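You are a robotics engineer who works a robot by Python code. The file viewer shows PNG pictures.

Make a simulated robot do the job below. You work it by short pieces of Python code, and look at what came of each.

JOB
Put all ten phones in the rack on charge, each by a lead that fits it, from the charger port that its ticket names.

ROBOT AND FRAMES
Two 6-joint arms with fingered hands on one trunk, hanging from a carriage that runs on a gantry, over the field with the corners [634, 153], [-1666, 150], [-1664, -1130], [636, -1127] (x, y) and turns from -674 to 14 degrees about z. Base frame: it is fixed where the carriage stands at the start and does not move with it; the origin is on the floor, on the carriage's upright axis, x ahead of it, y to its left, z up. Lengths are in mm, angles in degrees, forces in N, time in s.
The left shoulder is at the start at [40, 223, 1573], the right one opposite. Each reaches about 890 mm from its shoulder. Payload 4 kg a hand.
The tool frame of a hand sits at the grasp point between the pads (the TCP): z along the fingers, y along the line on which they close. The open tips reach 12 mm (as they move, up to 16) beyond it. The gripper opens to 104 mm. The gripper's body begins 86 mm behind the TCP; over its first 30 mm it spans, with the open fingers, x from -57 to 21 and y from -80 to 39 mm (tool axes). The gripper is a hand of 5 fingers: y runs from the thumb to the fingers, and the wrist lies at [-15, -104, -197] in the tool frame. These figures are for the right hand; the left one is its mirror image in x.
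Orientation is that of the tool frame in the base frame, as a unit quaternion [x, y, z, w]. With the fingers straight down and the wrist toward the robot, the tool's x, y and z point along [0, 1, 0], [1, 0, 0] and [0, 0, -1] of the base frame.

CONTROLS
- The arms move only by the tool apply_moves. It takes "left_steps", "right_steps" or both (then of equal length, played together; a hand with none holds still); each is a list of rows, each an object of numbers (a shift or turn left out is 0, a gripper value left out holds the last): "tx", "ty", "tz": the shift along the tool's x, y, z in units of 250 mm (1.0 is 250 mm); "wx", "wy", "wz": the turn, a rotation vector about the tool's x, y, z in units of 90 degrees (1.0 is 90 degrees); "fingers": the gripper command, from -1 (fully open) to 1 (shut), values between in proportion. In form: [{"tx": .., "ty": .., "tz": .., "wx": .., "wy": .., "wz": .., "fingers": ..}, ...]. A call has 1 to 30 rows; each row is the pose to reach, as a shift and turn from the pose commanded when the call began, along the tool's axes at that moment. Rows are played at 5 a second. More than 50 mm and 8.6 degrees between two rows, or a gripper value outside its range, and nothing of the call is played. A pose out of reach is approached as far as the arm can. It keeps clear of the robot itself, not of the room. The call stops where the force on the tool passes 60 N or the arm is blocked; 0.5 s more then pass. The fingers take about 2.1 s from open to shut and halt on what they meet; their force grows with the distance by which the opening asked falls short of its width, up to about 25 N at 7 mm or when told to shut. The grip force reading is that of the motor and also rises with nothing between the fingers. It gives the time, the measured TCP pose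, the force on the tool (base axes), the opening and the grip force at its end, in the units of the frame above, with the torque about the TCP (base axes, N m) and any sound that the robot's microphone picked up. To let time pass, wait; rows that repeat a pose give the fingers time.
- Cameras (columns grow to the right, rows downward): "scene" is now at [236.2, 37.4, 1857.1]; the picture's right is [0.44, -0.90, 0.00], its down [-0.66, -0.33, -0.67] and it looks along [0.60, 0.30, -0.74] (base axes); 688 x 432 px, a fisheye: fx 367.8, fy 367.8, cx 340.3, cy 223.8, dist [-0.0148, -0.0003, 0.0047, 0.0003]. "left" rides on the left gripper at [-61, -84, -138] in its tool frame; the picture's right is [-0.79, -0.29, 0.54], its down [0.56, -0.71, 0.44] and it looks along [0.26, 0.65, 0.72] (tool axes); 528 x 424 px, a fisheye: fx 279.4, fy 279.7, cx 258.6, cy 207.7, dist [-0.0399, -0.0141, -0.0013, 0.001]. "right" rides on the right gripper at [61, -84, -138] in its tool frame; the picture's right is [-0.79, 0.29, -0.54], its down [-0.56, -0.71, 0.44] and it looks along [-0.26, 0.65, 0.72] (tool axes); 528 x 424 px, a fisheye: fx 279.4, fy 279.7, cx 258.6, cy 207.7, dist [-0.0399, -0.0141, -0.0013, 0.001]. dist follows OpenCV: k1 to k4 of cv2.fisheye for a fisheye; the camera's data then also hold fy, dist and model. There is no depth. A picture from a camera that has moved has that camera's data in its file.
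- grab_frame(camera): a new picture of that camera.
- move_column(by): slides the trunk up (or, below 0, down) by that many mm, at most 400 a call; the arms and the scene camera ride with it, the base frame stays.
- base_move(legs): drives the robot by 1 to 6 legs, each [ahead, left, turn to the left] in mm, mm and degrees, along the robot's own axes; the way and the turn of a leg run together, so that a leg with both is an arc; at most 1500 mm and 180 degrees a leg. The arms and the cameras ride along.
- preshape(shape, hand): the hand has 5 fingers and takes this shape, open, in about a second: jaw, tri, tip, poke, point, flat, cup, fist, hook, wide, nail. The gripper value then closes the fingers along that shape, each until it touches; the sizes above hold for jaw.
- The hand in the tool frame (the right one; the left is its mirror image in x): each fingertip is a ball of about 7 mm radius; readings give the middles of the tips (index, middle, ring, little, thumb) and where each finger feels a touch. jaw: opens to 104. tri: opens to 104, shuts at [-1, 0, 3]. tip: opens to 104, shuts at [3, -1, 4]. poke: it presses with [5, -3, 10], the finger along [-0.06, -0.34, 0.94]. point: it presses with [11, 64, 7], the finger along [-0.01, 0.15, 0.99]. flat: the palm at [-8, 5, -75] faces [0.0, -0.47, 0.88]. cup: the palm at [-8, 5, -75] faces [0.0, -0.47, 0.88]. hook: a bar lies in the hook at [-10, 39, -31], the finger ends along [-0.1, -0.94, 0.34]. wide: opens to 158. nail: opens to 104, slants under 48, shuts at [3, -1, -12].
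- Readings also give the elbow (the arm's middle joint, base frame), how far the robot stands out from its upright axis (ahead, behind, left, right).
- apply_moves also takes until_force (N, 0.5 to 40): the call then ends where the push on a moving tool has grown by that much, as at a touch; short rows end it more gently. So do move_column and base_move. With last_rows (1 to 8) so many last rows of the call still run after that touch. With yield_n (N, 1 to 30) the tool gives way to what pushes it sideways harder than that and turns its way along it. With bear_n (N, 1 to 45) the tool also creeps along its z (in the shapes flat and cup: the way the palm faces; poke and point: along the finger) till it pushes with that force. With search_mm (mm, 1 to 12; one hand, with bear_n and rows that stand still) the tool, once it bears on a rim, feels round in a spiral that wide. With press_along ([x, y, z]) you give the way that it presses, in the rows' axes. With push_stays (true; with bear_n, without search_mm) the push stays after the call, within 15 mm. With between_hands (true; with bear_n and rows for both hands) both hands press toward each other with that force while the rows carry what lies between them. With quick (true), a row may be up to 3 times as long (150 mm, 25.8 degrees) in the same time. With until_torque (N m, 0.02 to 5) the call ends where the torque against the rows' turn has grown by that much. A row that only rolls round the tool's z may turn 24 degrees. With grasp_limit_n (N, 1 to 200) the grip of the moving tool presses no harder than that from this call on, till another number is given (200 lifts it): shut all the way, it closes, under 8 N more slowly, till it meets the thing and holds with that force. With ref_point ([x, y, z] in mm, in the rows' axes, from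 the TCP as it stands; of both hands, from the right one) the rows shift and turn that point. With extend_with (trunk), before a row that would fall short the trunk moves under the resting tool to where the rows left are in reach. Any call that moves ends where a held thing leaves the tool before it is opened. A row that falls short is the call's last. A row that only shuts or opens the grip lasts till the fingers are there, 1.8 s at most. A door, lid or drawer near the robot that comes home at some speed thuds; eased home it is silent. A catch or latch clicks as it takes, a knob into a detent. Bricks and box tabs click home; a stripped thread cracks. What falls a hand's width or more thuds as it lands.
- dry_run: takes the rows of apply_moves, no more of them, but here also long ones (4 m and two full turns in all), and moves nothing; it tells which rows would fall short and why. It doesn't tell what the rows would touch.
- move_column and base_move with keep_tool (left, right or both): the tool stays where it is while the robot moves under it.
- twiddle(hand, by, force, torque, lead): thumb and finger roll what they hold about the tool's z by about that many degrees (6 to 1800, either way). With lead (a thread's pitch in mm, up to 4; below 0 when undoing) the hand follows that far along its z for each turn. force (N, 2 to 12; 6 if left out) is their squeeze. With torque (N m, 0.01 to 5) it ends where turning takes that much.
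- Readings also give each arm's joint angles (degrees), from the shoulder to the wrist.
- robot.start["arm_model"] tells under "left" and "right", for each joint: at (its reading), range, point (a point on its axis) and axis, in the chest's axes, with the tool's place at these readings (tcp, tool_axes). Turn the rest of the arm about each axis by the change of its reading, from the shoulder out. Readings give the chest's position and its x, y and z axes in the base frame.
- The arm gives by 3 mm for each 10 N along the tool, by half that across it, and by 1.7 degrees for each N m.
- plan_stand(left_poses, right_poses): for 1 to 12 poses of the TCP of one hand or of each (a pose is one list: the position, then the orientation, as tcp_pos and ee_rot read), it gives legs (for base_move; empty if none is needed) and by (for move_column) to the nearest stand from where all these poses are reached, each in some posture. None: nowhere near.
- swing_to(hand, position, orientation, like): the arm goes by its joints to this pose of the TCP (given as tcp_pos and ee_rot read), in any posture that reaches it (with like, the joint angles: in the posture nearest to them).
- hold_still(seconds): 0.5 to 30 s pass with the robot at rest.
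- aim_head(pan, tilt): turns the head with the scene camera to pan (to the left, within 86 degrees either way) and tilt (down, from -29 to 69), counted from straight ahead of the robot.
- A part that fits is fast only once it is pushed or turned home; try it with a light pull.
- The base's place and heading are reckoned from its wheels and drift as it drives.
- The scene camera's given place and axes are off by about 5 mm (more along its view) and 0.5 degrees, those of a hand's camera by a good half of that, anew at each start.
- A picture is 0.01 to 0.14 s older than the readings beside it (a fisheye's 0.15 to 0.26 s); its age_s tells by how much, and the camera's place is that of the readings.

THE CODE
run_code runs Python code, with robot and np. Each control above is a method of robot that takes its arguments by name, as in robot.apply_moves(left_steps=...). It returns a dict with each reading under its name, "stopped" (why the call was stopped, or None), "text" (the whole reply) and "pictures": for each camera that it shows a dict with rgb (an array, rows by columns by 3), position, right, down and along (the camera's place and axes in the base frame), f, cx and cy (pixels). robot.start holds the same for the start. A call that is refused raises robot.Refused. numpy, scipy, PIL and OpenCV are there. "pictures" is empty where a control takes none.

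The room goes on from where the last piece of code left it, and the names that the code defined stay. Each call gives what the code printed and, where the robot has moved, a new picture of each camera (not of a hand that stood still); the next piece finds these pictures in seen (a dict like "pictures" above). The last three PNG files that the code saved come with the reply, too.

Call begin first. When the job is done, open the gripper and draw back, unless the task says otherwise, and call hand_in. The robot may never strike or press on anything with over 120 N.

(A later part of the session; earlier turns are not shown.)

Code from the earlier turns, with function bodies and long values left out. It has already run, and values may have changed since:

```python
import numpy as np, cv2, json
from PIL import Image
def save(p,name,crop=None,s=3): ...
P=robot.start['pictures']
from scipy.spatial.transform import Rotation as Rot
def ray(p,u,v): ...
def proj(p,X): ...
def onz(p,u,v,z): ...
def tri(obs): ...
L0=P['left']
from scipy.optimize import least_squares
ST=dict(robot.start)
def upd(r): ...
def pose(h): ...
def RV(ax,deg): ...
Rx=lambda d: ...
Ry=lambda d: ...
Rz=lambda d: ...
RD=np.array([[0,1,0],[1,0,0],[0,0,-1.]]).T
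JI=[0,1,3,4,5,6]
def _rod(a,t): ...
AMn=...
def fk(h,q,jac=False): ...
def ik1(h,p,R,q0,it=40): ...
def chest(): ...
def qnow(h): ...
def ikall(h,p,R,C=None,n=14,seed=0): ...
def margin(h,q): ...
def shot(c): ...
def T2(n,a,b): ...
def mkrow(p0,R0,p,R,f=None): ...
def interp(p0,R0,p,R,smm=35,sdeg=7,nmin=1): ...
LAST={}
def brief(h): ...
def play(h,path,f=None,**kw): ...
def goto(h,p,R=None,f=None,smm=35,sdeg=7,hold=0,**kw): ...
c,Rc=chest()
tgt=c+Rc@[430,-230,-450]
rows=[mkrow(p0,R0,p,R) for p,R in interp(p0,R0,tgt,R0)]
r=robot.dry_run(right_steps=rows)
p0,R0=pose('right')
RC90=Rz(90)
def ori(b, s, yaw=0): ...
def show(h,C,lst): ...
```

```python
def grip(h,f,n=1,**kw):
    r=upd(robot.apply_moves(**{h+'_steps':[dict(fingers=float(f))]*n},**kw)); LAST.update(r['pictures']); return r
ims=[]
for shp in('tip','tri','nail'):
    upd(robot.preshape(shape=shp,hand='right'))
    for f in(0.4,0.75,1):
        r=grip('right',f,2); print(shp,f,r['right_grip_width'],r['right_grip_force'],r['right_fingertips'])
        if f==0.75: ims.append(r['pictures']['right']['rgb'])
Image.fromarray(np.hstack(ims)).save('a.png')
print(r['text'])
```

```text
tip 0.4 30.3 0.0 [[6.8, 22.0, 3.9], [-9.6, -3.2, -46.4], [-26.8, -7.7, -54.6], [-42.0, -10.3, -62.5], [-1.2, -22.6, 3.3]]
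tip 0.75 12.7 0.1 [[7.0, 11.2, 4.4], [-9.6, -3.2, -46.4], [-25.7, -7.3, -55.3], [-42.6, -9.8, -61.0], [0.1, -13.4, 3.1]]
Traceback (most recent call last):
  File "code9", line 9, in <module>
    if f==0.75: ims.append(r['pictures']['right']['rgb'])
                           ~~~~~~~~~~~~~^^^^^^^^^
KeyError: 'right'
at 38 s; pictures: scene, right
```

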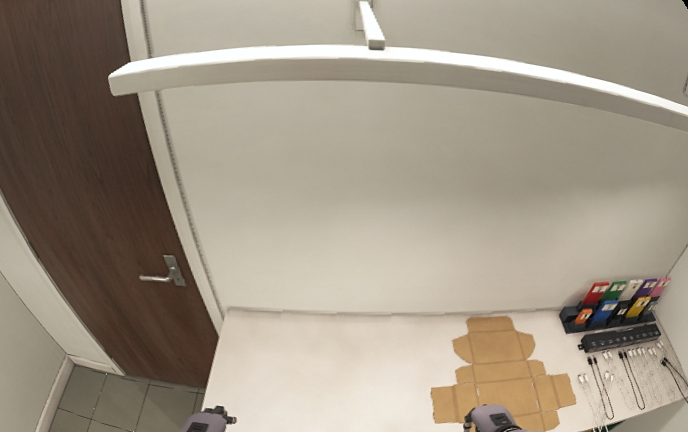

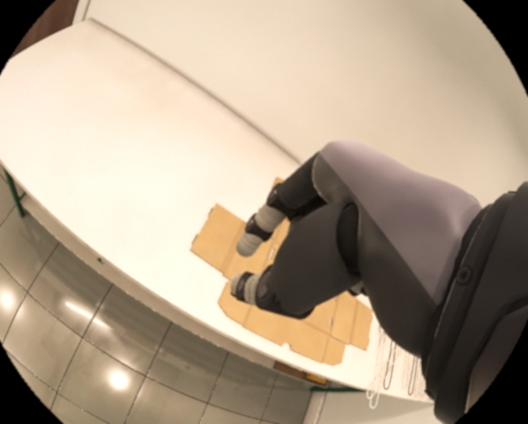

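```python
CAMP={'left':np.array([-61,-84,-138.]),'right':np.array([61,-84,-138.])}
CAMR={}
for h,p in(('left',L0),('right',R0 if isinstance(R0,dict) else P['right'])):
    tp=np.array(robot.start[h+'_tcp_pos']); TR=Rot.from_quat(robot.start[h+'_ee_rot']).as_matrix()
    CAMP[h]=TR.T@(p['position']-tp); M=TR.T@np.array([p['right'],p['down'],p['along']]).T
    CAMR[h]=Rot.from_matrix(M).as_matrix(); print(h,CAMP[h],CAMR[h].T)
def camat(h,p,R):
    M=R@CAMR[h]; return dict(position=p+R@CAMP[h],right=M[:,0],down=M[:,1],along=M[:,2],f=279.4,fy=279.7,cx=258.6,cy=207.7,dist=np.array([-0.0399,-0.0141,-0.0013,0.001]))
def fkw(h,q,C=None):
    c,Rc=C if C is not None else chest(); p,R,pts=fk(h,q); return c+Rc@p,Rc@R,c+pts@Rc.T
def look(h,X,cp,pix=None,q0=None,C=None,w=0.15,j2min=-8):
    if pix is None: pix=(350,200) if h=='left' else (170,200)
    q0=qnow(h) if q0 is None else np.array(q0,float); rg=AMn[h]['rg'][JI].copy(); rg[:,0]+=6; rg[:,1]-=6; rg[1,0]=j2min
    def res(q):
        p,R,_=fkw(h,q,C); cam=camat(h,p,R)
        return np.r_[cam['position']-cp,(proj(cam,X)-pix)*0.5,(q-q0)*w]
    s=least_squares(res,np.clip(q0,rg[:,0]+.1,rg[:,1]-.1),bounds=(rg[:,0],rg[:,1])); p,R,pts=fkw(h,s.x,C); cam=camat(h,p,R)
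    print('look',h,'q',np.round(s.x),'tcp',np.round(p),'cam',np.round(cam['position']),'pix',np.round(proj(cam,X)),'wrist',np.round(pts[4]),'elbow',np.round(pts[2]))
    return s.x
def jpath(h,q1,q0=None,smm=35,sdeg=7):
    q0=qnow(h) if q0 is None else q0; q1=np.array(q1,float)
    n=1
    while True:
        ps=[fkw(h,q0+(q1-q0)*k/n)[:2] for k in range(n+1)]
        m=max(max(np.linalg.norm(a[0]-b[0])/smm,np.degrees(Rot.from_matrix(a[1].T@b[1]).magnitude())/sdeg) for a,b in zip(ps,ps[1:]))
        if m<=1: break
        n=int(np.ceil(n*m*1.03))
    return ps
def goq(h,q1,f=None,**kw):
    ps=jpath(h,q1); p0,R0=pose(h); d=p0-ps[0][0]; n=len(ps)-1
    path=[(p+d*(1-k/n),R) for k,(p,R) in enumerate(ps)][1:]
    r=play(h,path,f,**kw)
    if np.abs(qnow(h)-q1).max()>4: print('goq off',qnow(h),np.round(q1))
    return r
c,Rc=chest()
pr=c+Rc@[520,-130,-400]
print(ikall('right',pr,Rc@Rz(50)@RD))
ql=look('left',pr+[0,0,30],pr+Rc@[0,230,30],q0=[10,0,100,40,-40,-40])
```

```text
left [ -62.79  -84.99 -136.89] [[-0.79 -0.29  0.54]
 [ 0.56 -0.71  0.44]
 [ 0.26  0.65  0.72]]
right [  58.11  -85.19 -136.06] [[-0.79  0.29 -0.54]
 [-0.56 -0.71  0.44]
 [-0.26  0.65  0.72]]
[array([ 17.85, -11.31, 103.69,  16.33, -96.06, -43.45]), array([  18.42,    8.33,   92.85, -144.16,   85.74,  134.63])]
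look left q [  37.   -6.   56.   89.  -86. -106.] tcp [-360.  139. 1223.] cam [-518.   69. 1205.] pix [350. 198.] wrist [-583.  134. 1246.] elbow [-599. -180. 1320.]
at 38 s; pictures: none, as the robot has not moved
```

```python
pr=c+Rc@[520,-190,-400]
goto('right',pr,Rc@RD)
upd(robot.preshape(shape='tip',hand='left')); grip('left',1)
ql=look('left',pr+Rc@[-30,0,60],pr+Rc@[-30,290,40],q0=[10,0,100,40,-40,-40])
goq('left',ql); print(brief('left'))
ims=[];ims2=[]
for shp in('tip','tri','nail'):
    upd(robot.preshape(shape=shp,hand='right'))
    for f in(0.4,0.75,1):
        r=grip('right',f,2); print(shp,f,r['right_grip_width'],r['right_grip_force'],r['right_fingertips'])
        if f==0.75: ims.append(shot('right')['rgb'][150:350,150:350]); ims2.append(shot('left')['rgb'][100:300,260:460])
save(np.vstack([np.hstack(ims),np.hstack(ims2)]),'a.png',None,2.5)
```

```text
short right 33.9 0.2
look left q [ 26.  -6.  53.  88. -82. -11.] tcp [-354.   43. 1158.] cam [-517.   40. 1215.] pix [352. 200.] wrist [-576.   54. 1135.] elbow [-595. -233. 1281.]
left: p=[-353.1   43.6 1159. ] F=[-0.9, 0.3, 0.6] w=0.0 gf=25.4 q=[ 25.9  -6.4  54.1  87.7 -81.9  -9.8] stop=None
tip 0.4 31.6 0.0 [[7.1, 20.5, 3.8], [-9.6, -3.2, -46.4], [-25.7, -7.3, -55.3], [-42.1, -9.9, -62.2], [0.1, -23.7, 3.1]]
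tip 0.75 11.1 0.1 [[6.6, 12.0, 3.9], [-9.6, -3.2, -46.4], [-26.3, -7.2, -55.8], [-42.1, -9.9, -62.2], [0.0, -14.6, 2.9]]
tip 1 0.0 24.6 [[4.5, -12.0, -2.2], [-9.8, -2.8, -50.6], [-25.7, -7.3, -60.6], [-42.2, -9.8, -64.8], [-5.4, 6.9, -3.1]]
tri 0.4 32.2 0.0 [[7.7, 23.2, 3.0], [-9.9, 21.6, 3.8], [-25.8, -6.6, -54.7], [-42.4, -9.6, -60.1], [-0.3, -22.8, 2.4]]
tri 0.75 11.0 0.1 [[5.9, 13.8, 4.1], [-10.5, 13.9, 4.6], [-25.8, -6.9, -56.1], [-41.8, -9.7, -61.6], [-0.6, -15.6, 4.0]]
tri 1 0.1 25.2 [[6.1, 5.0, 3.5], [-9.5, 3.4, 2.4], [-26.7, -6.3, -57.7], [-41.6, -10.3, -64.3], [-0.5, -2.2, 1.2]]
nail 0.4 30.5 0.0 [[8.3, 20.9, -11.9], [-10.2, -4.0, -48.4], [-25.9, -6.9, -56.0], [-42.0, -8.7, -61.8], [0.7, -22.8, -12.7]]
nail 0.75 13.8 0.1 [[7.5, 12.9, -11.6], [-10.2, -4.0, -48.4], [-26.2, -7.3, -55.5], [-42.0, -8.7, -61.8], [1.3, -15.1, -13.2]]
nail 1 0.3 25.5 [[6.5, 0.7, -12.8], [-9.6, -4.0, -50.5], [-25.5, -6.7, -58.1], [-41.5, -8.8, -64.8], [-0.9, -4.6, -13.4]]
at 67 s; pictures: scene, right, left, a.png
```

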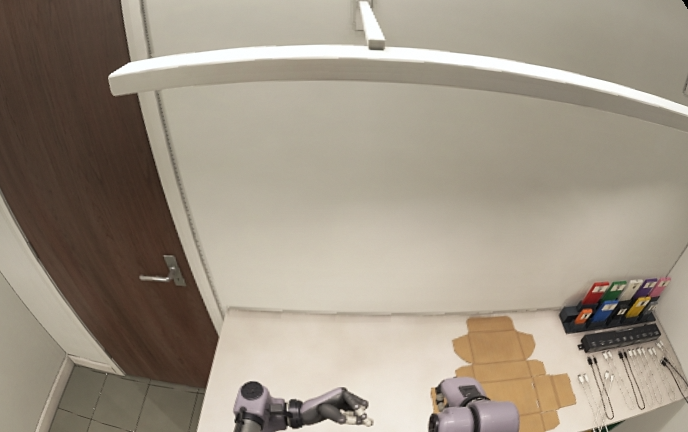

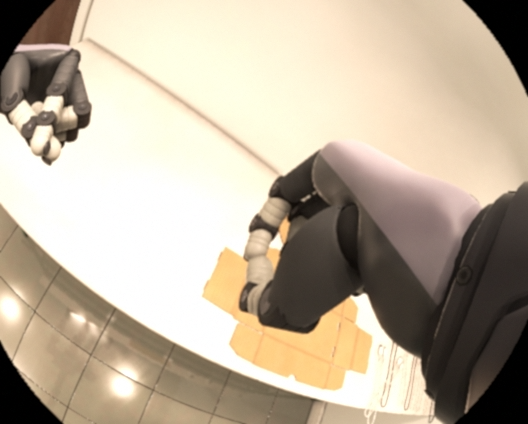

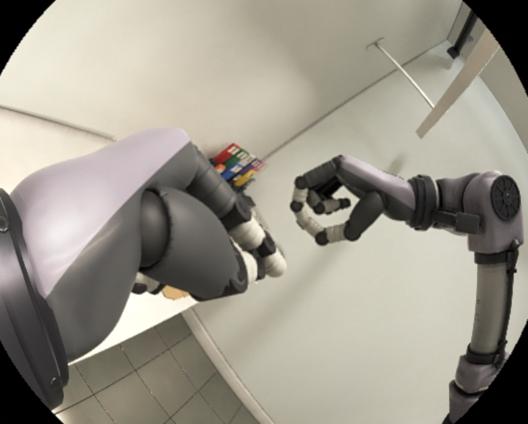

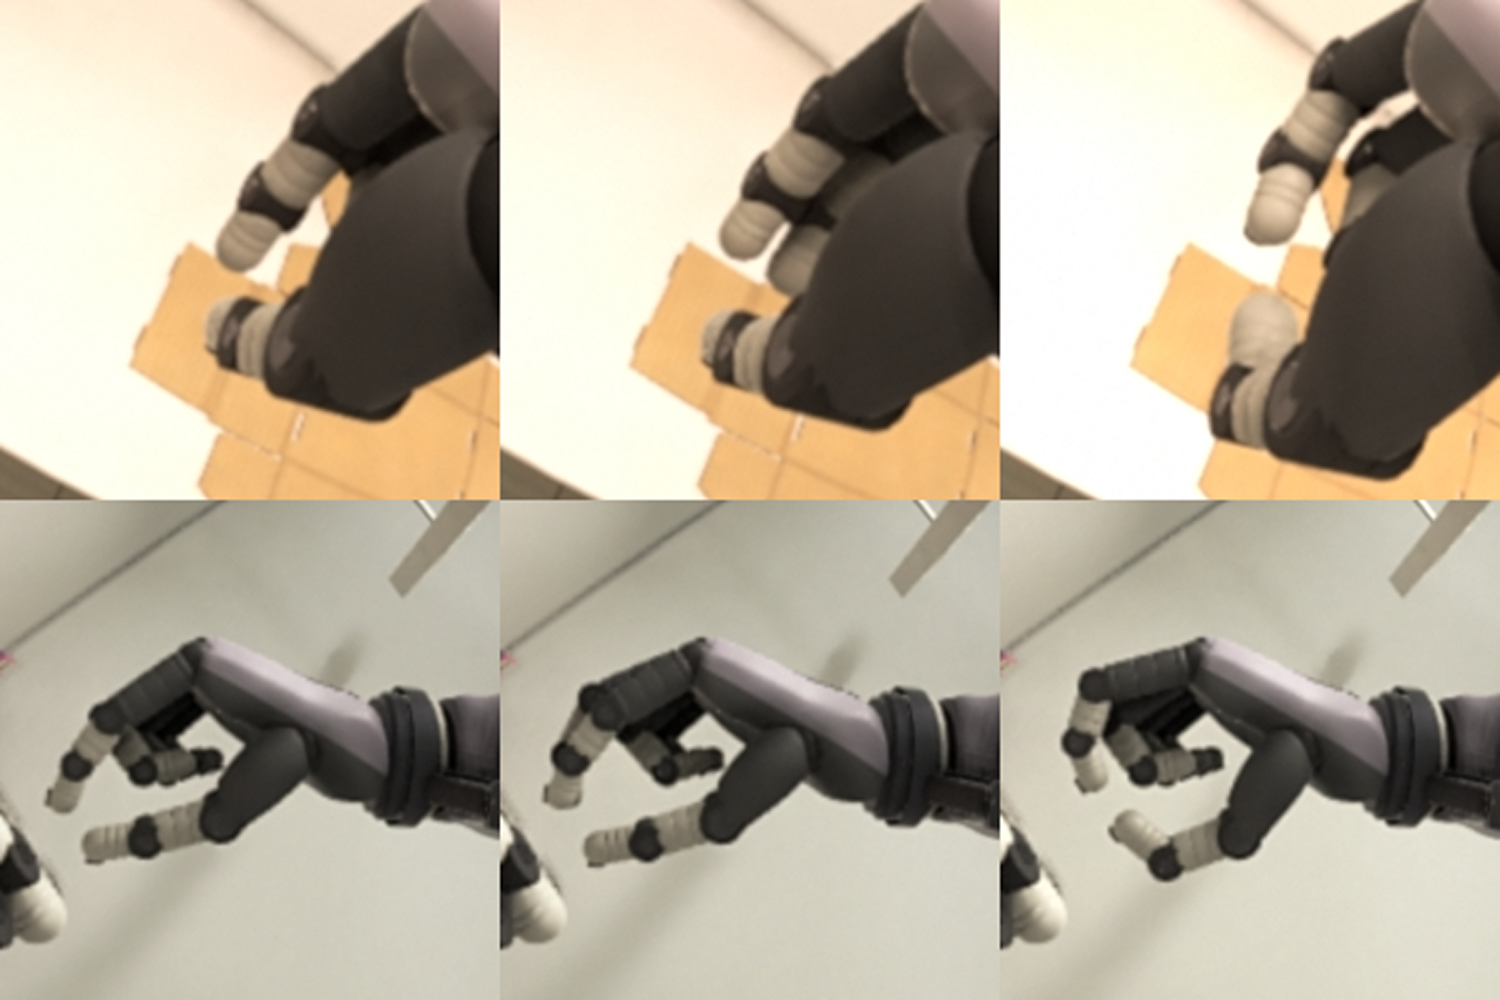

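```python
upd(robot.preshape(shape='tip',hand='right')); grip('right',0.75); grip('left',0.75)
QP=np.array([15,5,120,0,-60,0.])
print(fk('right',QP)[0],fk('right',QP)[2])
goq('right',QP); goq('left',QP)
r=upd(robot.move_column(by=-190)); print(r['stopped'],r['chest position'],r['stands out'])
def drive(x,y,hd,**kw):
    c,Rc=chest(); d=Rc.T@(np.array([x,y,c[2]])-c); h0=np.degrees(np.arctan2(Rc[1,0],Rc[0,0]))
    dh=(hd-h0+180)%360-180
    legs=[]
    if np.hypot(d[0],d[1])>2: legs.append([float(d[0]),float(d[1]),0.])
    if abs(dh)>0.3: legs.append([0.,0.,float(dh)])
    if not legs: return
    r=upd(robot.base_move(legs=legs,**kw)); c,Rc=chest()
    print('drive',r['stopped'],c,round(np.degrees(np.arctan2(Rc[1,0],Rc[0,0])),1),r['robot x, y, heading']); return r
print(brief('left'));print(brief('right'))
drive(480,-250,90)
upd(robot.aim_head(pan=-20,tilt=55))
S1=shot('scene'); save(S1,'a.png',(170,20,560,330),3)
print(brief('left'));print(brief('right'))
```

```text
[ 600.43 -301.51 -213.27] [[  40.   -152.3     0.  ]
 [  40.   -223.      0.  ]
 [ 158.   -252.9  -323.27]
 [ 249.34 -250.93 -274.9 ]
 [ 396.54 -304.13 -121.43]
 [ 449.63 -306.54 -135.54]]
None [-404.3, -445.3, 1383.3] [621.0, 94.0, 355.0, 355.0]
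left: p=[-718.1  145.  1170.2] F=[0.1, 0.6, 0.4] w=13.0 gf=0.0 q=[ 14.8   5.  120.5   0.3 -60.    0.1] stop=None
right: p=[-119.7  160.3 1173.8] F=[0.5, -0.8, -0.1] w=13.4 gf=0.1 q=[ 15.    4.7 120.8  -0.4 -60.6   0. ] stop=None
drive None [ 503.2 -252.7 1383.3] 90.1 [509.2, -252.7, 90.2]
left: p=[ 202.3  346.  1169.9] F=[-0.3, -0.9, -0.8] w=13.0 gf=0.0 q=[ 14.7   5.1 120.4   0.4 -59.9   0.1] stop=None
right: p=[ 804.4  346.3 1173.6] F=[-0.5, -0.1, 0.3] w=13.4 gf=0.1 q=[ 14.9   4.7 120.7  -0.4 -60.5   0. ] stop=None
at 89 s; pictures: scene, right, left, a.png
```

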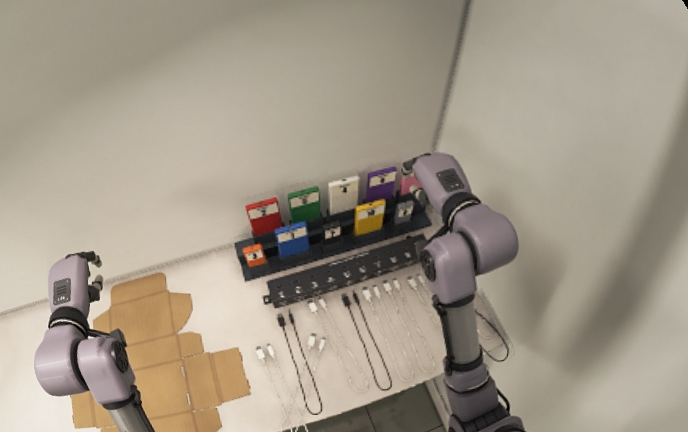

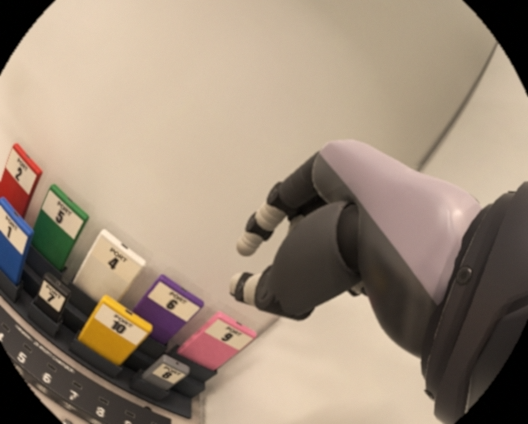

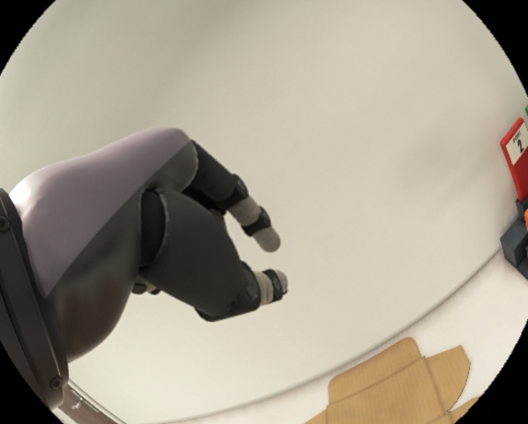

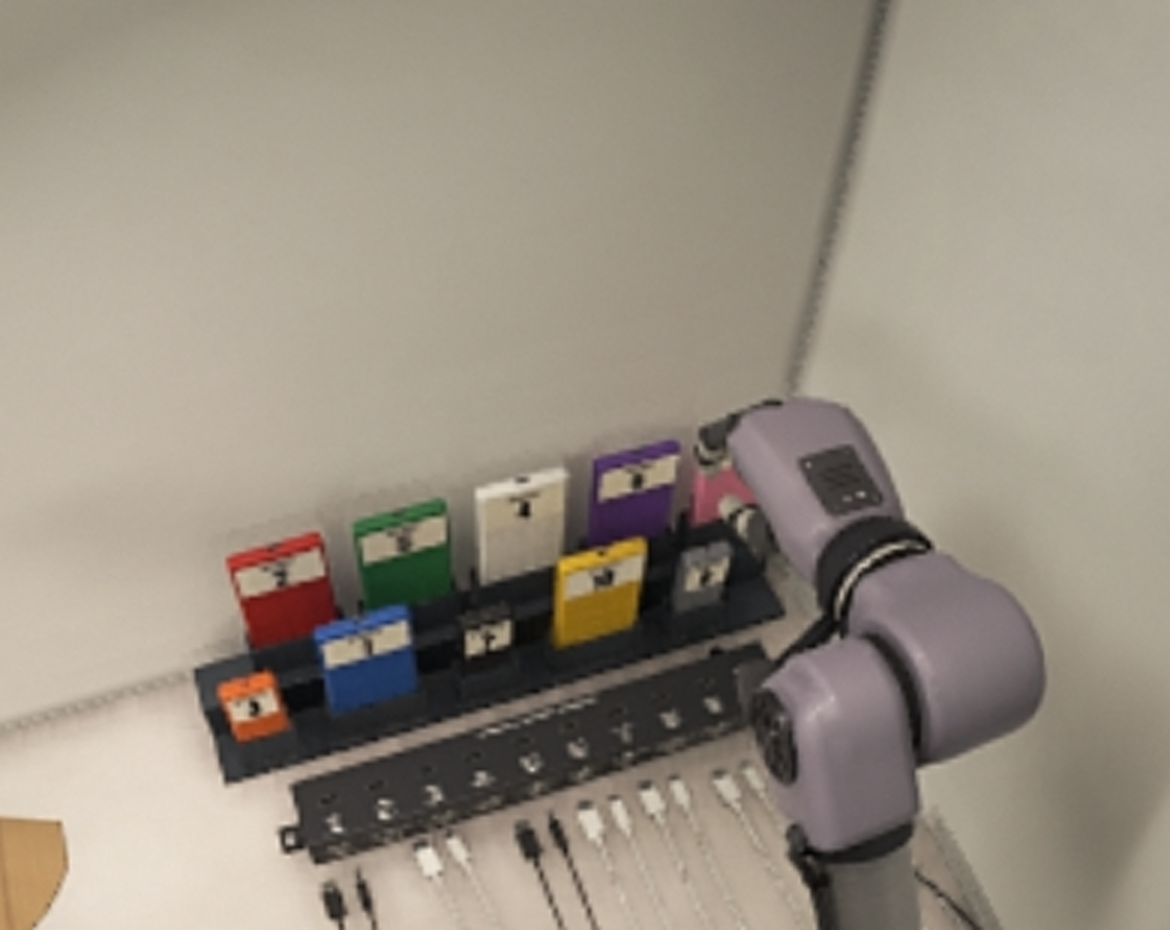

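```python
HS=np.array([[7,12,4,8],[10,28,-18,10],[10,42,-45,11],[10,28,-85,15],[0,-14,3,8],[0,-32,-18,10],[3,-50,-48,13],[5,-48,-85,20],
 [-10,22,-35,11],[-27,18,-40,11],[-46,10,-48,11],[-10,-3,-46,8],[-42,-10,-62,8],[-45,15,-88,15],[-18,22,-88,18],[-15,-15,-108,40],[-15,-50,-138,42],[-15,-104,-197,70],[61,-84,-138,22]],float)
HN=['i0','i1','i2','i3','t0','t1','t2','t3','m','r','l','mt','lt','lk','mk','palm','palm2','wrist','cam','fa1','fa2','fa3','el']
BOX={'table':[[-800,60,700],[1100,620,808]],'back':[[-2000,595,0],[2000,900,3000]],'side':[[1045,-2000,0],[1500,900,3000]],
 'chg':[[490,385,800],[970,450,845]],'front':[[465,480,800],[1000,505,975]],'backrow':[[495,530,800],[1000,555,1015]],'lamp':[[-800,120,1760],[850,200,1820]]}
def spheres(h,p,R,pts=None):
    S=HS.copy()
    if h=='left': S[:,0]*=-1
    S[:,:3]=p+S[:,:3]@R.T
    if pts is not None:
        a,b=pts[2],pts[4]; S=np.vstack([S]+[np.r_[b+(a-b)*t,45] for t in(.25,.5,.75)]+[np.r_[a,65]])
    return S
def clear(h,p,R,pts=None,skip=(),n=3):
    S=spheres(h,p,R,pts); out=[]
    for k,(lo,hi) in BOX.items():
        d=np.linalg.norm(np.maximum(0,np.maximum(np.array(lo)-S[:,:3],S[:,:3]-np.array(hi))),axis=1)-S[:,3]
        for s in skip: d[HN.index(s)]=999
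        i=d.argmin(); out.append((int(d[i]),k,HN[i]))
    return sorted(out)[:n]
def clearq(h,q,C=None,**kw): return clear(h,*fkw(h,q,C),**kw)
def pathclear(h,q1,q0=None):
    q0=qnow(h) if q0 is None else q0
    return min(clearq(h,q0+(q1-q0)*t)[0] for t in np.linspace(0,1,15))
DB=[]
def snap(h,tag=''):
    r=robot.grab_frame(camera=h); p=dict(r['pictures'][h])
    for k in r:
        if k.endswith('tcp_pos') or k.endswith('ee_rot'): ST[k]=r[k]
    p['h']=h;p['tag']=tag;p['tcp']=pose(h) if h!='scene' else None;p['chest']=chest();p['q']=qnow(h) if h!='scene' else None
    DB.append(p); p['id']=len(DB)-1; return p
plans=[]
q0=np.array([15,0,90,0,-60,0.])
for X,cp in [([800,515,990],[790,420,1150]),([920,515,990],[830,420,1150]),([700,515,990],[720,420,1150])]:
    q=look('right',np.array(X,float),np.array(cp,float),q0=q0,j2min=-14); plans.append(q); print(clearq('right',q))
print(robot.grab_frame(camera='right').keys())
```

```text
look right q [ 49.   7.  49.   1. -63.  26.] tcp [ 851.  473. 1000.] cam [ 790.  419. 1150.] pix [170. 200.] wrist [ 857.  368. 1197.] elbow [ 768.   65. 1181.]
[(13, 'front', 'i0'), (18, 'backrow', 'i1'), (70, 'back', 'i2')]
look right q [ 49.   9.  47. -22. -63.  28.] tcp [ 950.  460. 1036.] cam [ 830.  419. 1150.] pix [170. 200.] wrist [ 869.  365. 1221.] elbow [ 779.   66. 1185.]
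[(46, 'backrow', 'i1'), (48, 'front', 'i0'), (50, 'side', 'l')]
look right q [ 48.   1.  50.   4. -64.  26.] tcp [756. 478. 994.] cam [ 720.  419. 1150.] pix [170. 200.] wrist [ 798.  375. 1188.] elbow [ 732.   65. 1177.]
[(7, 'front', 'i0'), (10, 'backrow', 'i2'), (63, 'back', 'i2')]
dict_keys(['stopped', 'text', 'taken', 'pictures'])
at 89 s; pictures: none, as the robot has not moved
```

```python
def golook(h,X,cp,minc=25,tag='',**kw):
    q=look(h,np.array(X,float),np.array(cp,float),**kw); pc=pathclear(h,q)
    if pc[0]<minc: print('  too close',pc); return None
    goq(h,q,hold=0) if False else goq(h,q)
    robot.hold_still(seconds=0.5); upd(robot.hold_still(seconds=0.5))
    p=snap(h,tag); print('  id',p['id'],pc); return p
V=[]
for X,cp in [([880,515,990],[830,440,1175]),([740,515,990],[740,440,1185]),([600,515,990],[680,440,1190])]:
    V.append(golook('right',X,cp,q0=q0,j2min=-14))
for p,n in zip(V,'abc'):
    if p: save(p,n+'.png',(0,20,340,380),3)
```

```text
look right q [ 54.   9.  43. -10. -71.  37.] tcp [ 914.  457. 1027.] cam [ 830.  439. 1175.] pix [170. 201.] wrist [ 879.  380. 1235.] elbow [ 781.   81. 1210.]
  id 0 (40, 'front', 'i0')
look right q [ 54.   2.  46.  -2. -76.  33.] tcp [ 790.  464. 1024.] cam [ 740.  439. 1185.] pix [170. 201.] wrist [ 809.  392. 1234.] elbow [ 738.   85. 1207.]
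  id 1 (30, 'backrow', 'i1')
look right q [ 54.  -2.  46.  16. -77.  35.] tcp [ 669.  462. 1021.] cam [ 680.  439. 1190.] pix [170. 201.] wrist [ 765.  398. 1213.] elbow [ 714.   84. 1207.]
  too close (24, 'backrow', 'i2')
at 95 s; pictures: scene, right, a.png, b.png
```

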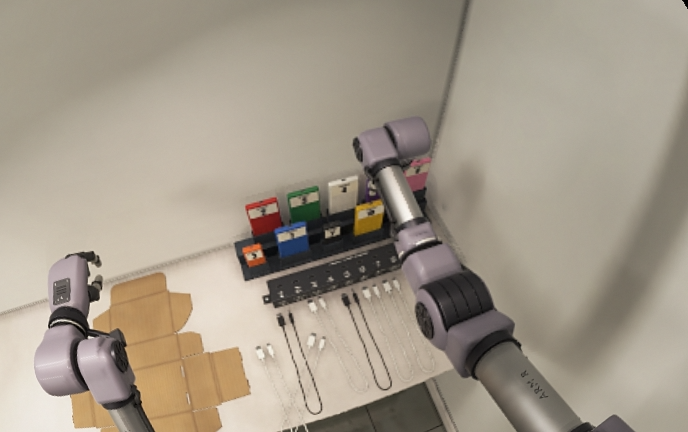

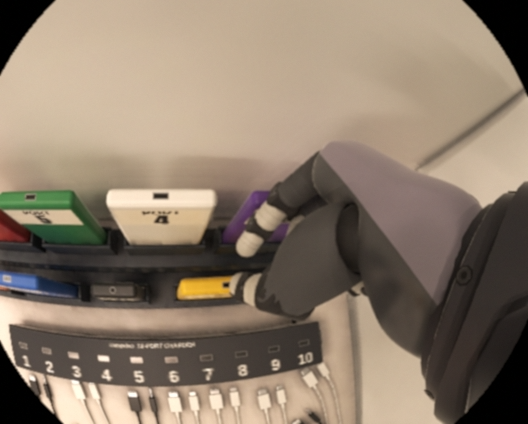

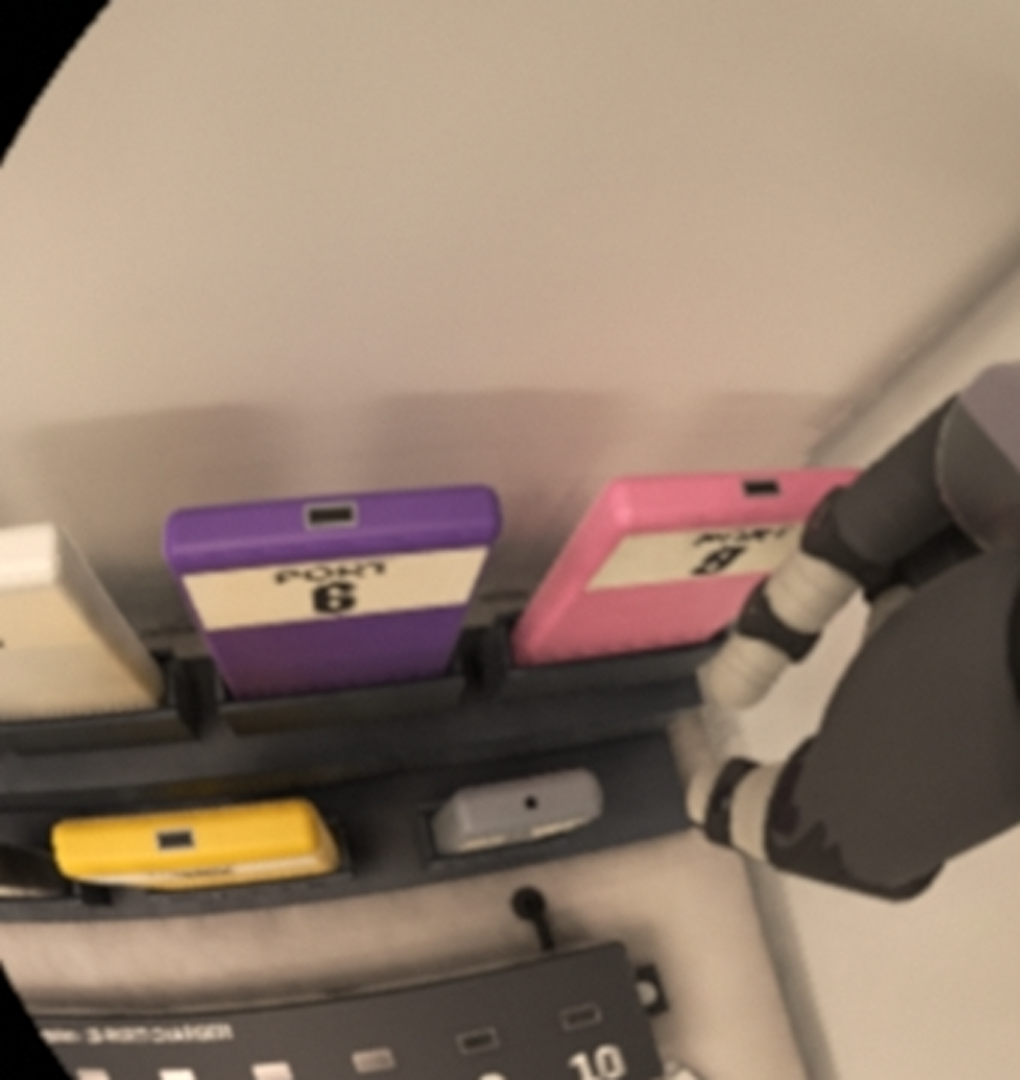

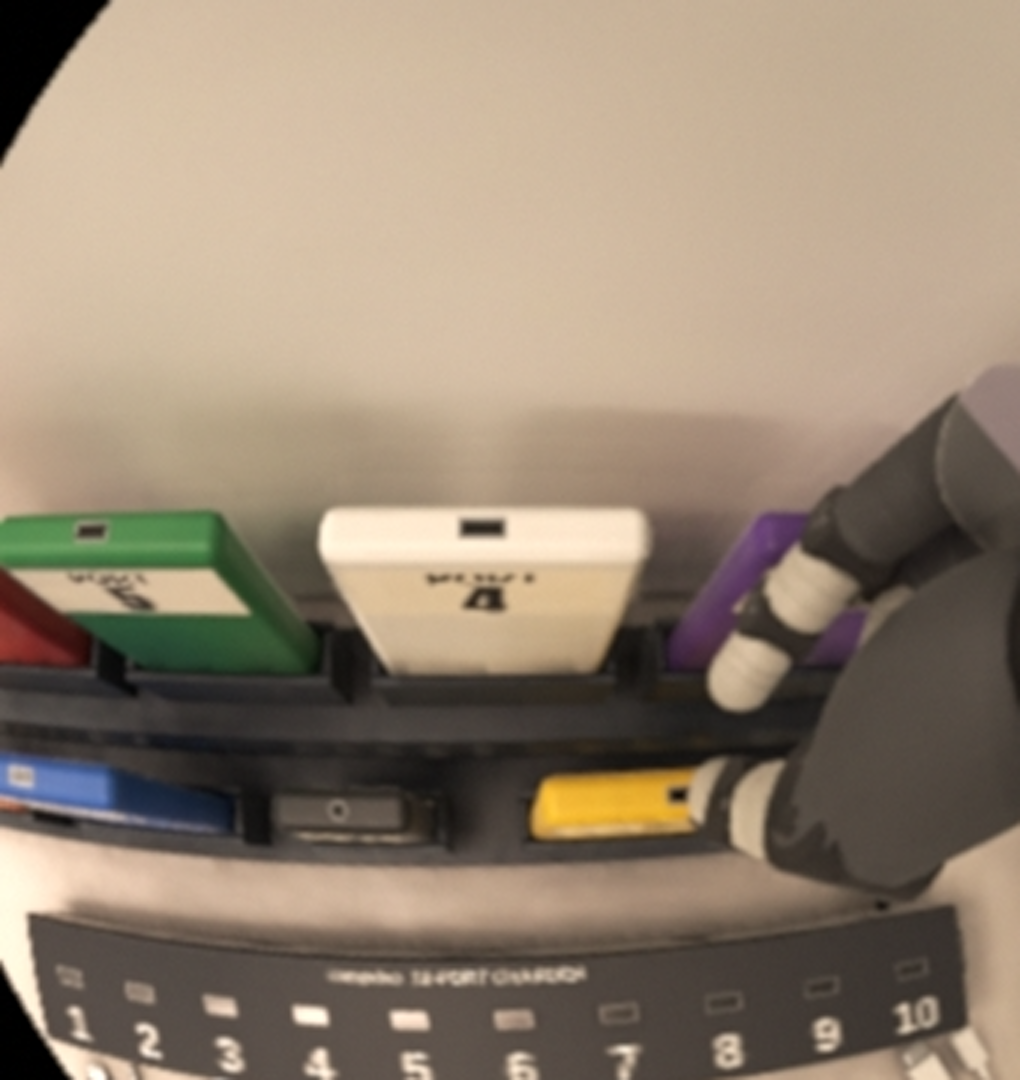

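```python
def look2(h,X,cp,pix=None,q0=None,C=None,w=0.1,j2min=-12,minc=35,wp=0.3):
    if pix is None: pix=(390,180) if h=='left' else (130,180)
    X=np.array(X,float); cp=np.array(cp,float)
    q0=qnow(h) if q0 is None else np.array(q0,float); rg=AMn[h]['rg'][JI].copy(); rg[:,0]+=6; rg[:,1]-=6; rg[1,0]=j2min
    los=np.array([b[0] for b in BOX.values()]); his=np.array([b[1] for b in BOX.values()])
    def res(q):
        p,R,pts=fkw(h,q,C); cam=camat(h,p,R); S=spheres(h,p,R,pts)
        c=S[:,None,:3]; o=np.maximum(los[None]-c,c-his[None])
        d=np.linalg.norm(np.maximum(0,o),axis=2)+np.minimum(o.max(2),0)-S[:,3:4]
        return np.r_[cam['position']-cp,(proj(cam,X)-pix)*wp,(q-q0)*w,3*np.maximum(0,minc-d.min(1))]
    s=least_squares(res,np.clip(q0,rg[:,0]+.1,rg[:,1]-.1),bounds=(rg[:,0],rg[:,1]),max_nfev=60); p,R,pts=fkw(h,s.x,C); cam=camat(h,p,R)
    print('look',h,'q',np.round(s.x),'tcp',np.round(p),'cam',np.round(cam['position']),'pix',np.round(proj(cam,X)),clearq(h,s.x,C,n=1))
    return s.x
def golook(h,X,cp,pmin=20,tag='',**kw):
    q=look2(h,X,cp,**kw); pc=pathclear(h,q)
    if pc[0]<pmin: print('  too close',pc); return None
    goq(h,q); upd(robot.hold_still(seconds=0.6))
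    p=snap(h,tag); print('  id',p['id'],pc); return p
goq('right',look2('right',[760,400,830],[760,330,1120],q0=q0))
V=[]
for X,cp in [([700,350,812],[700,325,965]),([790,350,812],[780,325,965]),([890,340,812],[850,320,975])]:
    V.append(golook('right',X,cp,q0=q0,minc=30))
for p,n in zip(V,'abc'):
    if p: save(p,n+'.png',(0,20,300,340),3.5)
```

```text
look right q [ 38.   4.  68.  -7. -87.   3.] tcp [846. 359. 975.] cam [ 760.  330. 1120.] pix [130. 181.] [(60, 'front', 'i2')]
look right q [ 31.  -5.  50. -34. -76.  34.] tcp [809. 309. 854.] cam [691. 323. 977.] pix [ 69. 165.] [(29, 'chg', 'i2')]
  id 2 (29, 'chg', 'i2')
look right q [ 32.   3.  49. -28. -72.  30.] tcp [893. 310. 854.] cam [773. 323. 974.] pix [ 78. 168.] [(29, 'chg', 'i2')]
  id 3 (29, 'chg', 'i2')
look right q [ 36.  10.  42. -20. -68.  23.] tcp [968. 305. 855.] cam [849. 319. 977.] pix [120. 178.] [(29, 'chg', 'i2')]
goq off [ 39.    9.6  35.6 -22.1 -66.8  23.3] [ 36.  10.  42. -20. -68.  23.]
  id 4 (27, 'table', 'i0')
at 102 s; pictures: scene, right, left, a.png, b.png, c.png
```

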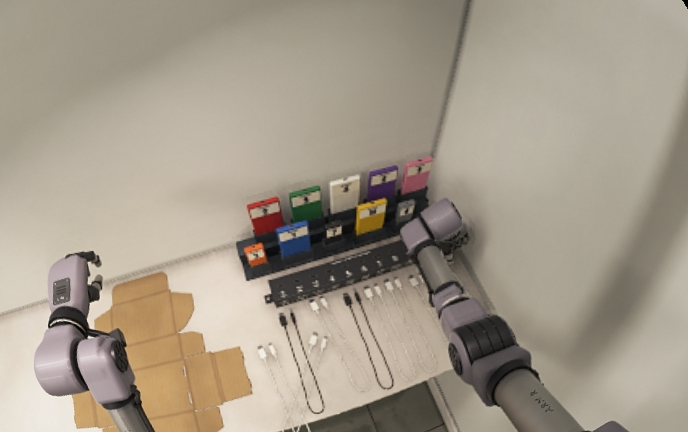

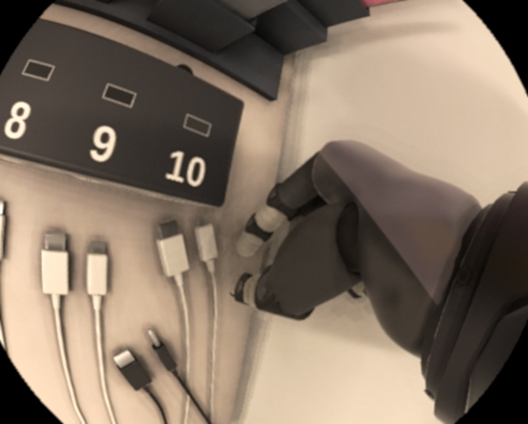

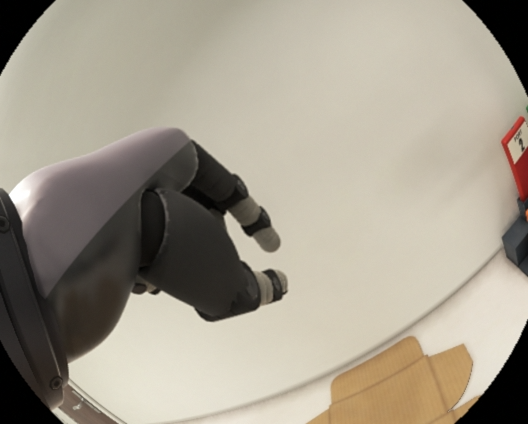

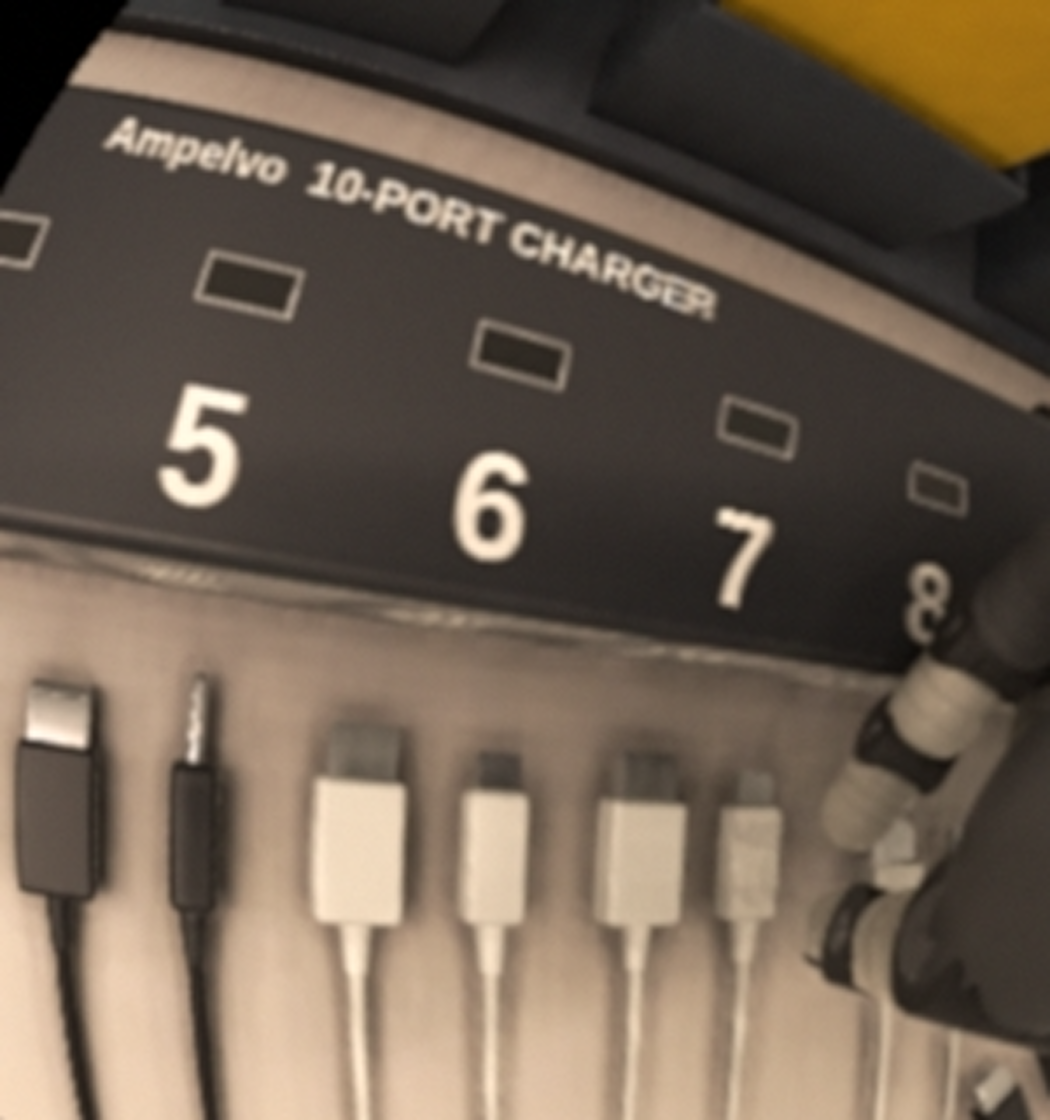

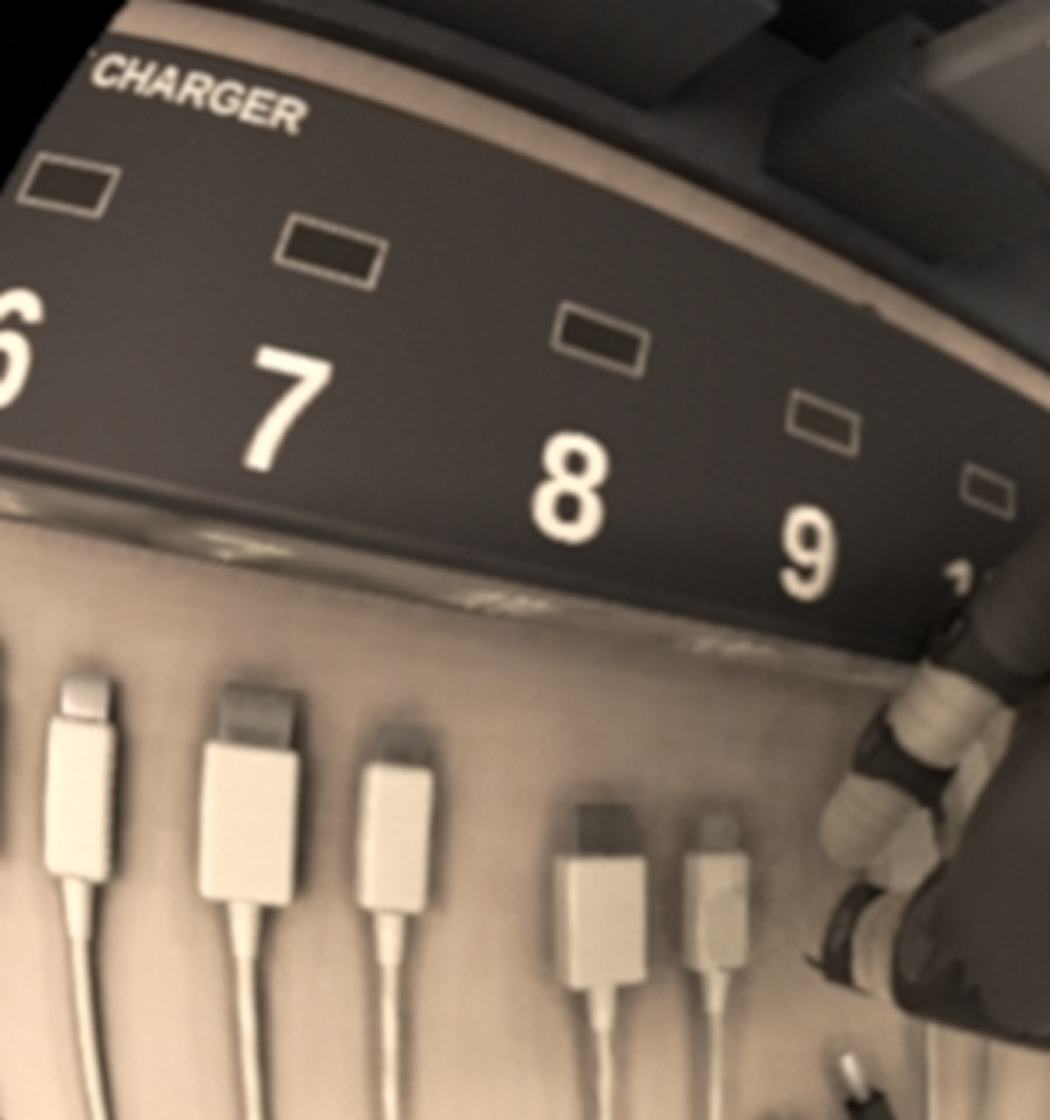

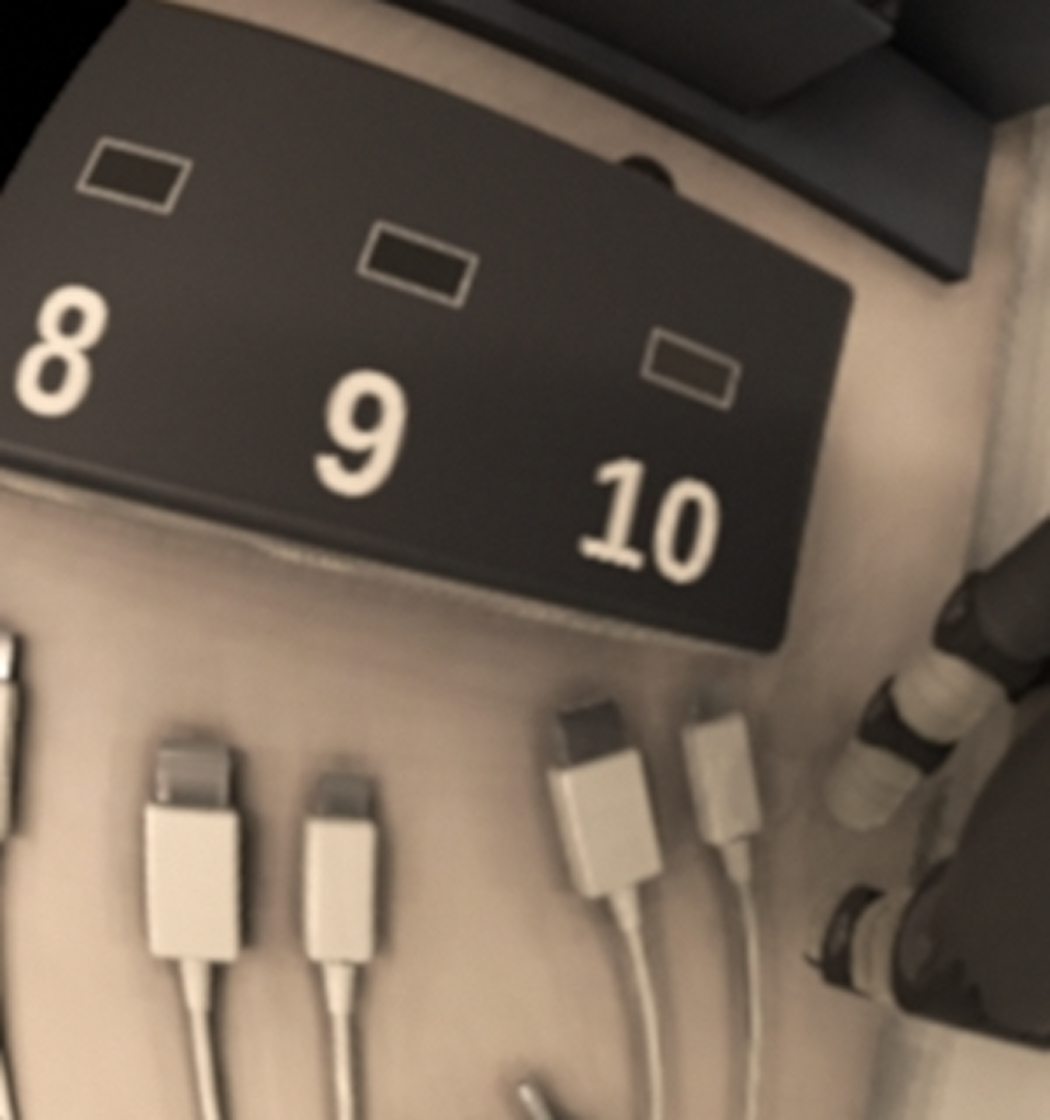

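```python
print(ST['text'])
p=DB[4]
for uv in[(292,70),(279,160),(247,400),(240,100),(277,98)]: print(uv,onz(p,*uv,808))
print(tri([(DB[3],600/3.5-.36,20+339/3.5-.36),(DB[4],134/3.5-.36,20+176/3.5-.36)]))
print(tri([(DB[2],757/3.5-.36,20+427/3.5-.36),(DB[3],331/3.5-.36,20+251/3.5-.36)]))
print(spheres('right',*pose('right'))[:,[0,3]].sum(1))
```

```text
time_s: 102.0
left_tcp_pos: [198.7, 346.3, 1170.9]
left_ee_rot: [0.005, 0.944, 0.327, -0.042]
left_contact_force: [-0.1, 0.0, 0.3]
left_mean force: [-0.25, 0.59, -0.11]
left_moment: [0.01, 0.03, -0.02]
left_grip_width: 13.0
left_grip_force: 0.0
left_shape: tip
left_fingertips: [[-6.4, 12.6, 4.5], [10.8, -3.6, -46.7], [26.3, -6.6, -55.7], [42.1, -10.5, -62.8], [-0.5, -14.1, 2.6]]
left_joint angles: [14.8, 5.1, 0.0, 120.4, 0.4, -60.0, 0.1]
left_elbow: [249.6, -95.4, 1058.7]
right_tcp_pos: [961.1, 311.1, 851.1]
right_ee_rot: [0.242, 0.934, -0.205, 0.163]
right_contact_force: [-20.1, 1.9, -2.0]
right_mean force: [-19.5, 3.18, -4.07]
right_moment: [-0.12, -0.95, 0.4]
right_grip_width: 12.0
right_grip_force: 0.1
right_shape: tip
right_fingertips: [[6.4, 12.9, 4.6], [-10.3, -4.2, -46.8], [-25.8, -6.8, -55.0], [-42.1, -12.2, -63.0], [-0.3, -15.5, 2.5]]
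right_touch: [-, -, -, [-52.8, 17.8, -43.4], -]
right_joint angles: [38.9, 9.5, 0.0, 35.7, -22.3, -66.9, 23.4]
right_elbow: [783.9, 26.8, 1140.0]
trunk travel left (down, up): [-556.0, 244.0]
robot x, y, heading: [509.3, -252.7, 90.2]
stands out: [640.0, 94.0, 358.0, 506.0]
chest position: [500.9, -252.1, 1383.3]
chest axes: [[-0.0015, 1.0, 0.0001], [-1.0, -0.0015, 0.0032], [0.0032, -0.0001, 1.0]]
head pan, tilt: [-19.9, 54.9]
(292, 70) [1008.86  490.39  808.  ]
(279, 160) [1011.26  395.14  808.  ]
(247, 400) [1029.41  152.83  808.  ]
(240, 100) [956.07 428.18 808.  ]
(277, 98) [995.43 449.75 808.  ]
(array([815.08, 375.08, 855.61]), [array([ 0.1, -0.3]), array([-0.1,  0.3])])
(array([773.25, 374.31, 856.52]), [array([ 0.1, -0.1]), array([-0.1,  0.1])])
[ 970.34  973.64  976.37  964.88  962.45  950.79  935.8   934.58  984.63  995.63 1005.6   966.39  986.02 1003.15  987.38  983.58  961.25  949.1   860.54]
at 102 s; pictures: none, as the robot has not moved
```

```python
p,R=pose('right'); goto('right',p+[-60,0,40],R); upd(robot.hold_still(seconds=0.6)); print(brief('right'))
BOX={'table':[[-800,10,700],[1100,620,810]],'back':[[-2000,535,0],[2000,900,3000]],'side':[[1008,-2000,0],[1500,900,3000]],
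 'chg':[[470,335,800],[935,405,857]],'front':[[440,425,800],[985,460,985]],'backrow':[[470,480,800],[985,510,1025]],'lamp':[[-800,80,1760],[850,200,1820]]}
HS[10]=[-48,14,-46,13]; HS[13]=[-45,15,-88,18]
def T(n,*obs,s=3,off=(0,20)):
    X,e=tri([(DB[i],off[0]+(u+.5)/s-.5,off[1]+(v+.5)/s-.5) for i,u,v in obs]); print(n,X,e); return X
T('yellow',(0,175,839),(1,682,795))
T('port10',(0,580,1017),(1,911,968))
T('white corner',(0,55,530),(1,645,513))
T('hole',(0,529,903),(1,882,903))
pp=snap('right')
```

```text
short right 12.9 1.4
right: p=[913.4 308.8 894.4] F=[0.6, 0.3, 0.0] w=12.0 gf=0.0 q=[ 34.4   5.5  53.  -23.2 -80.2  22. ] stop=None
yellow [783.06 456.13 966.04] [array([-0. , -0.3]), array([-0. ,  0.3])]
port10 [898.9  375.49 852.11] [array([-0.2, -0.7]), array([0.1, 0.6])]
white corner [ 769.25  515.29 1015.05] [array([ 0. , -1.5]), array([-0.2,  1.4])]
hole [890.96 415.8  850.11] [array([0.4, 6.5]), array([ 0.5, -5.7])]
at 104 s; pictures: scene, right, left
```

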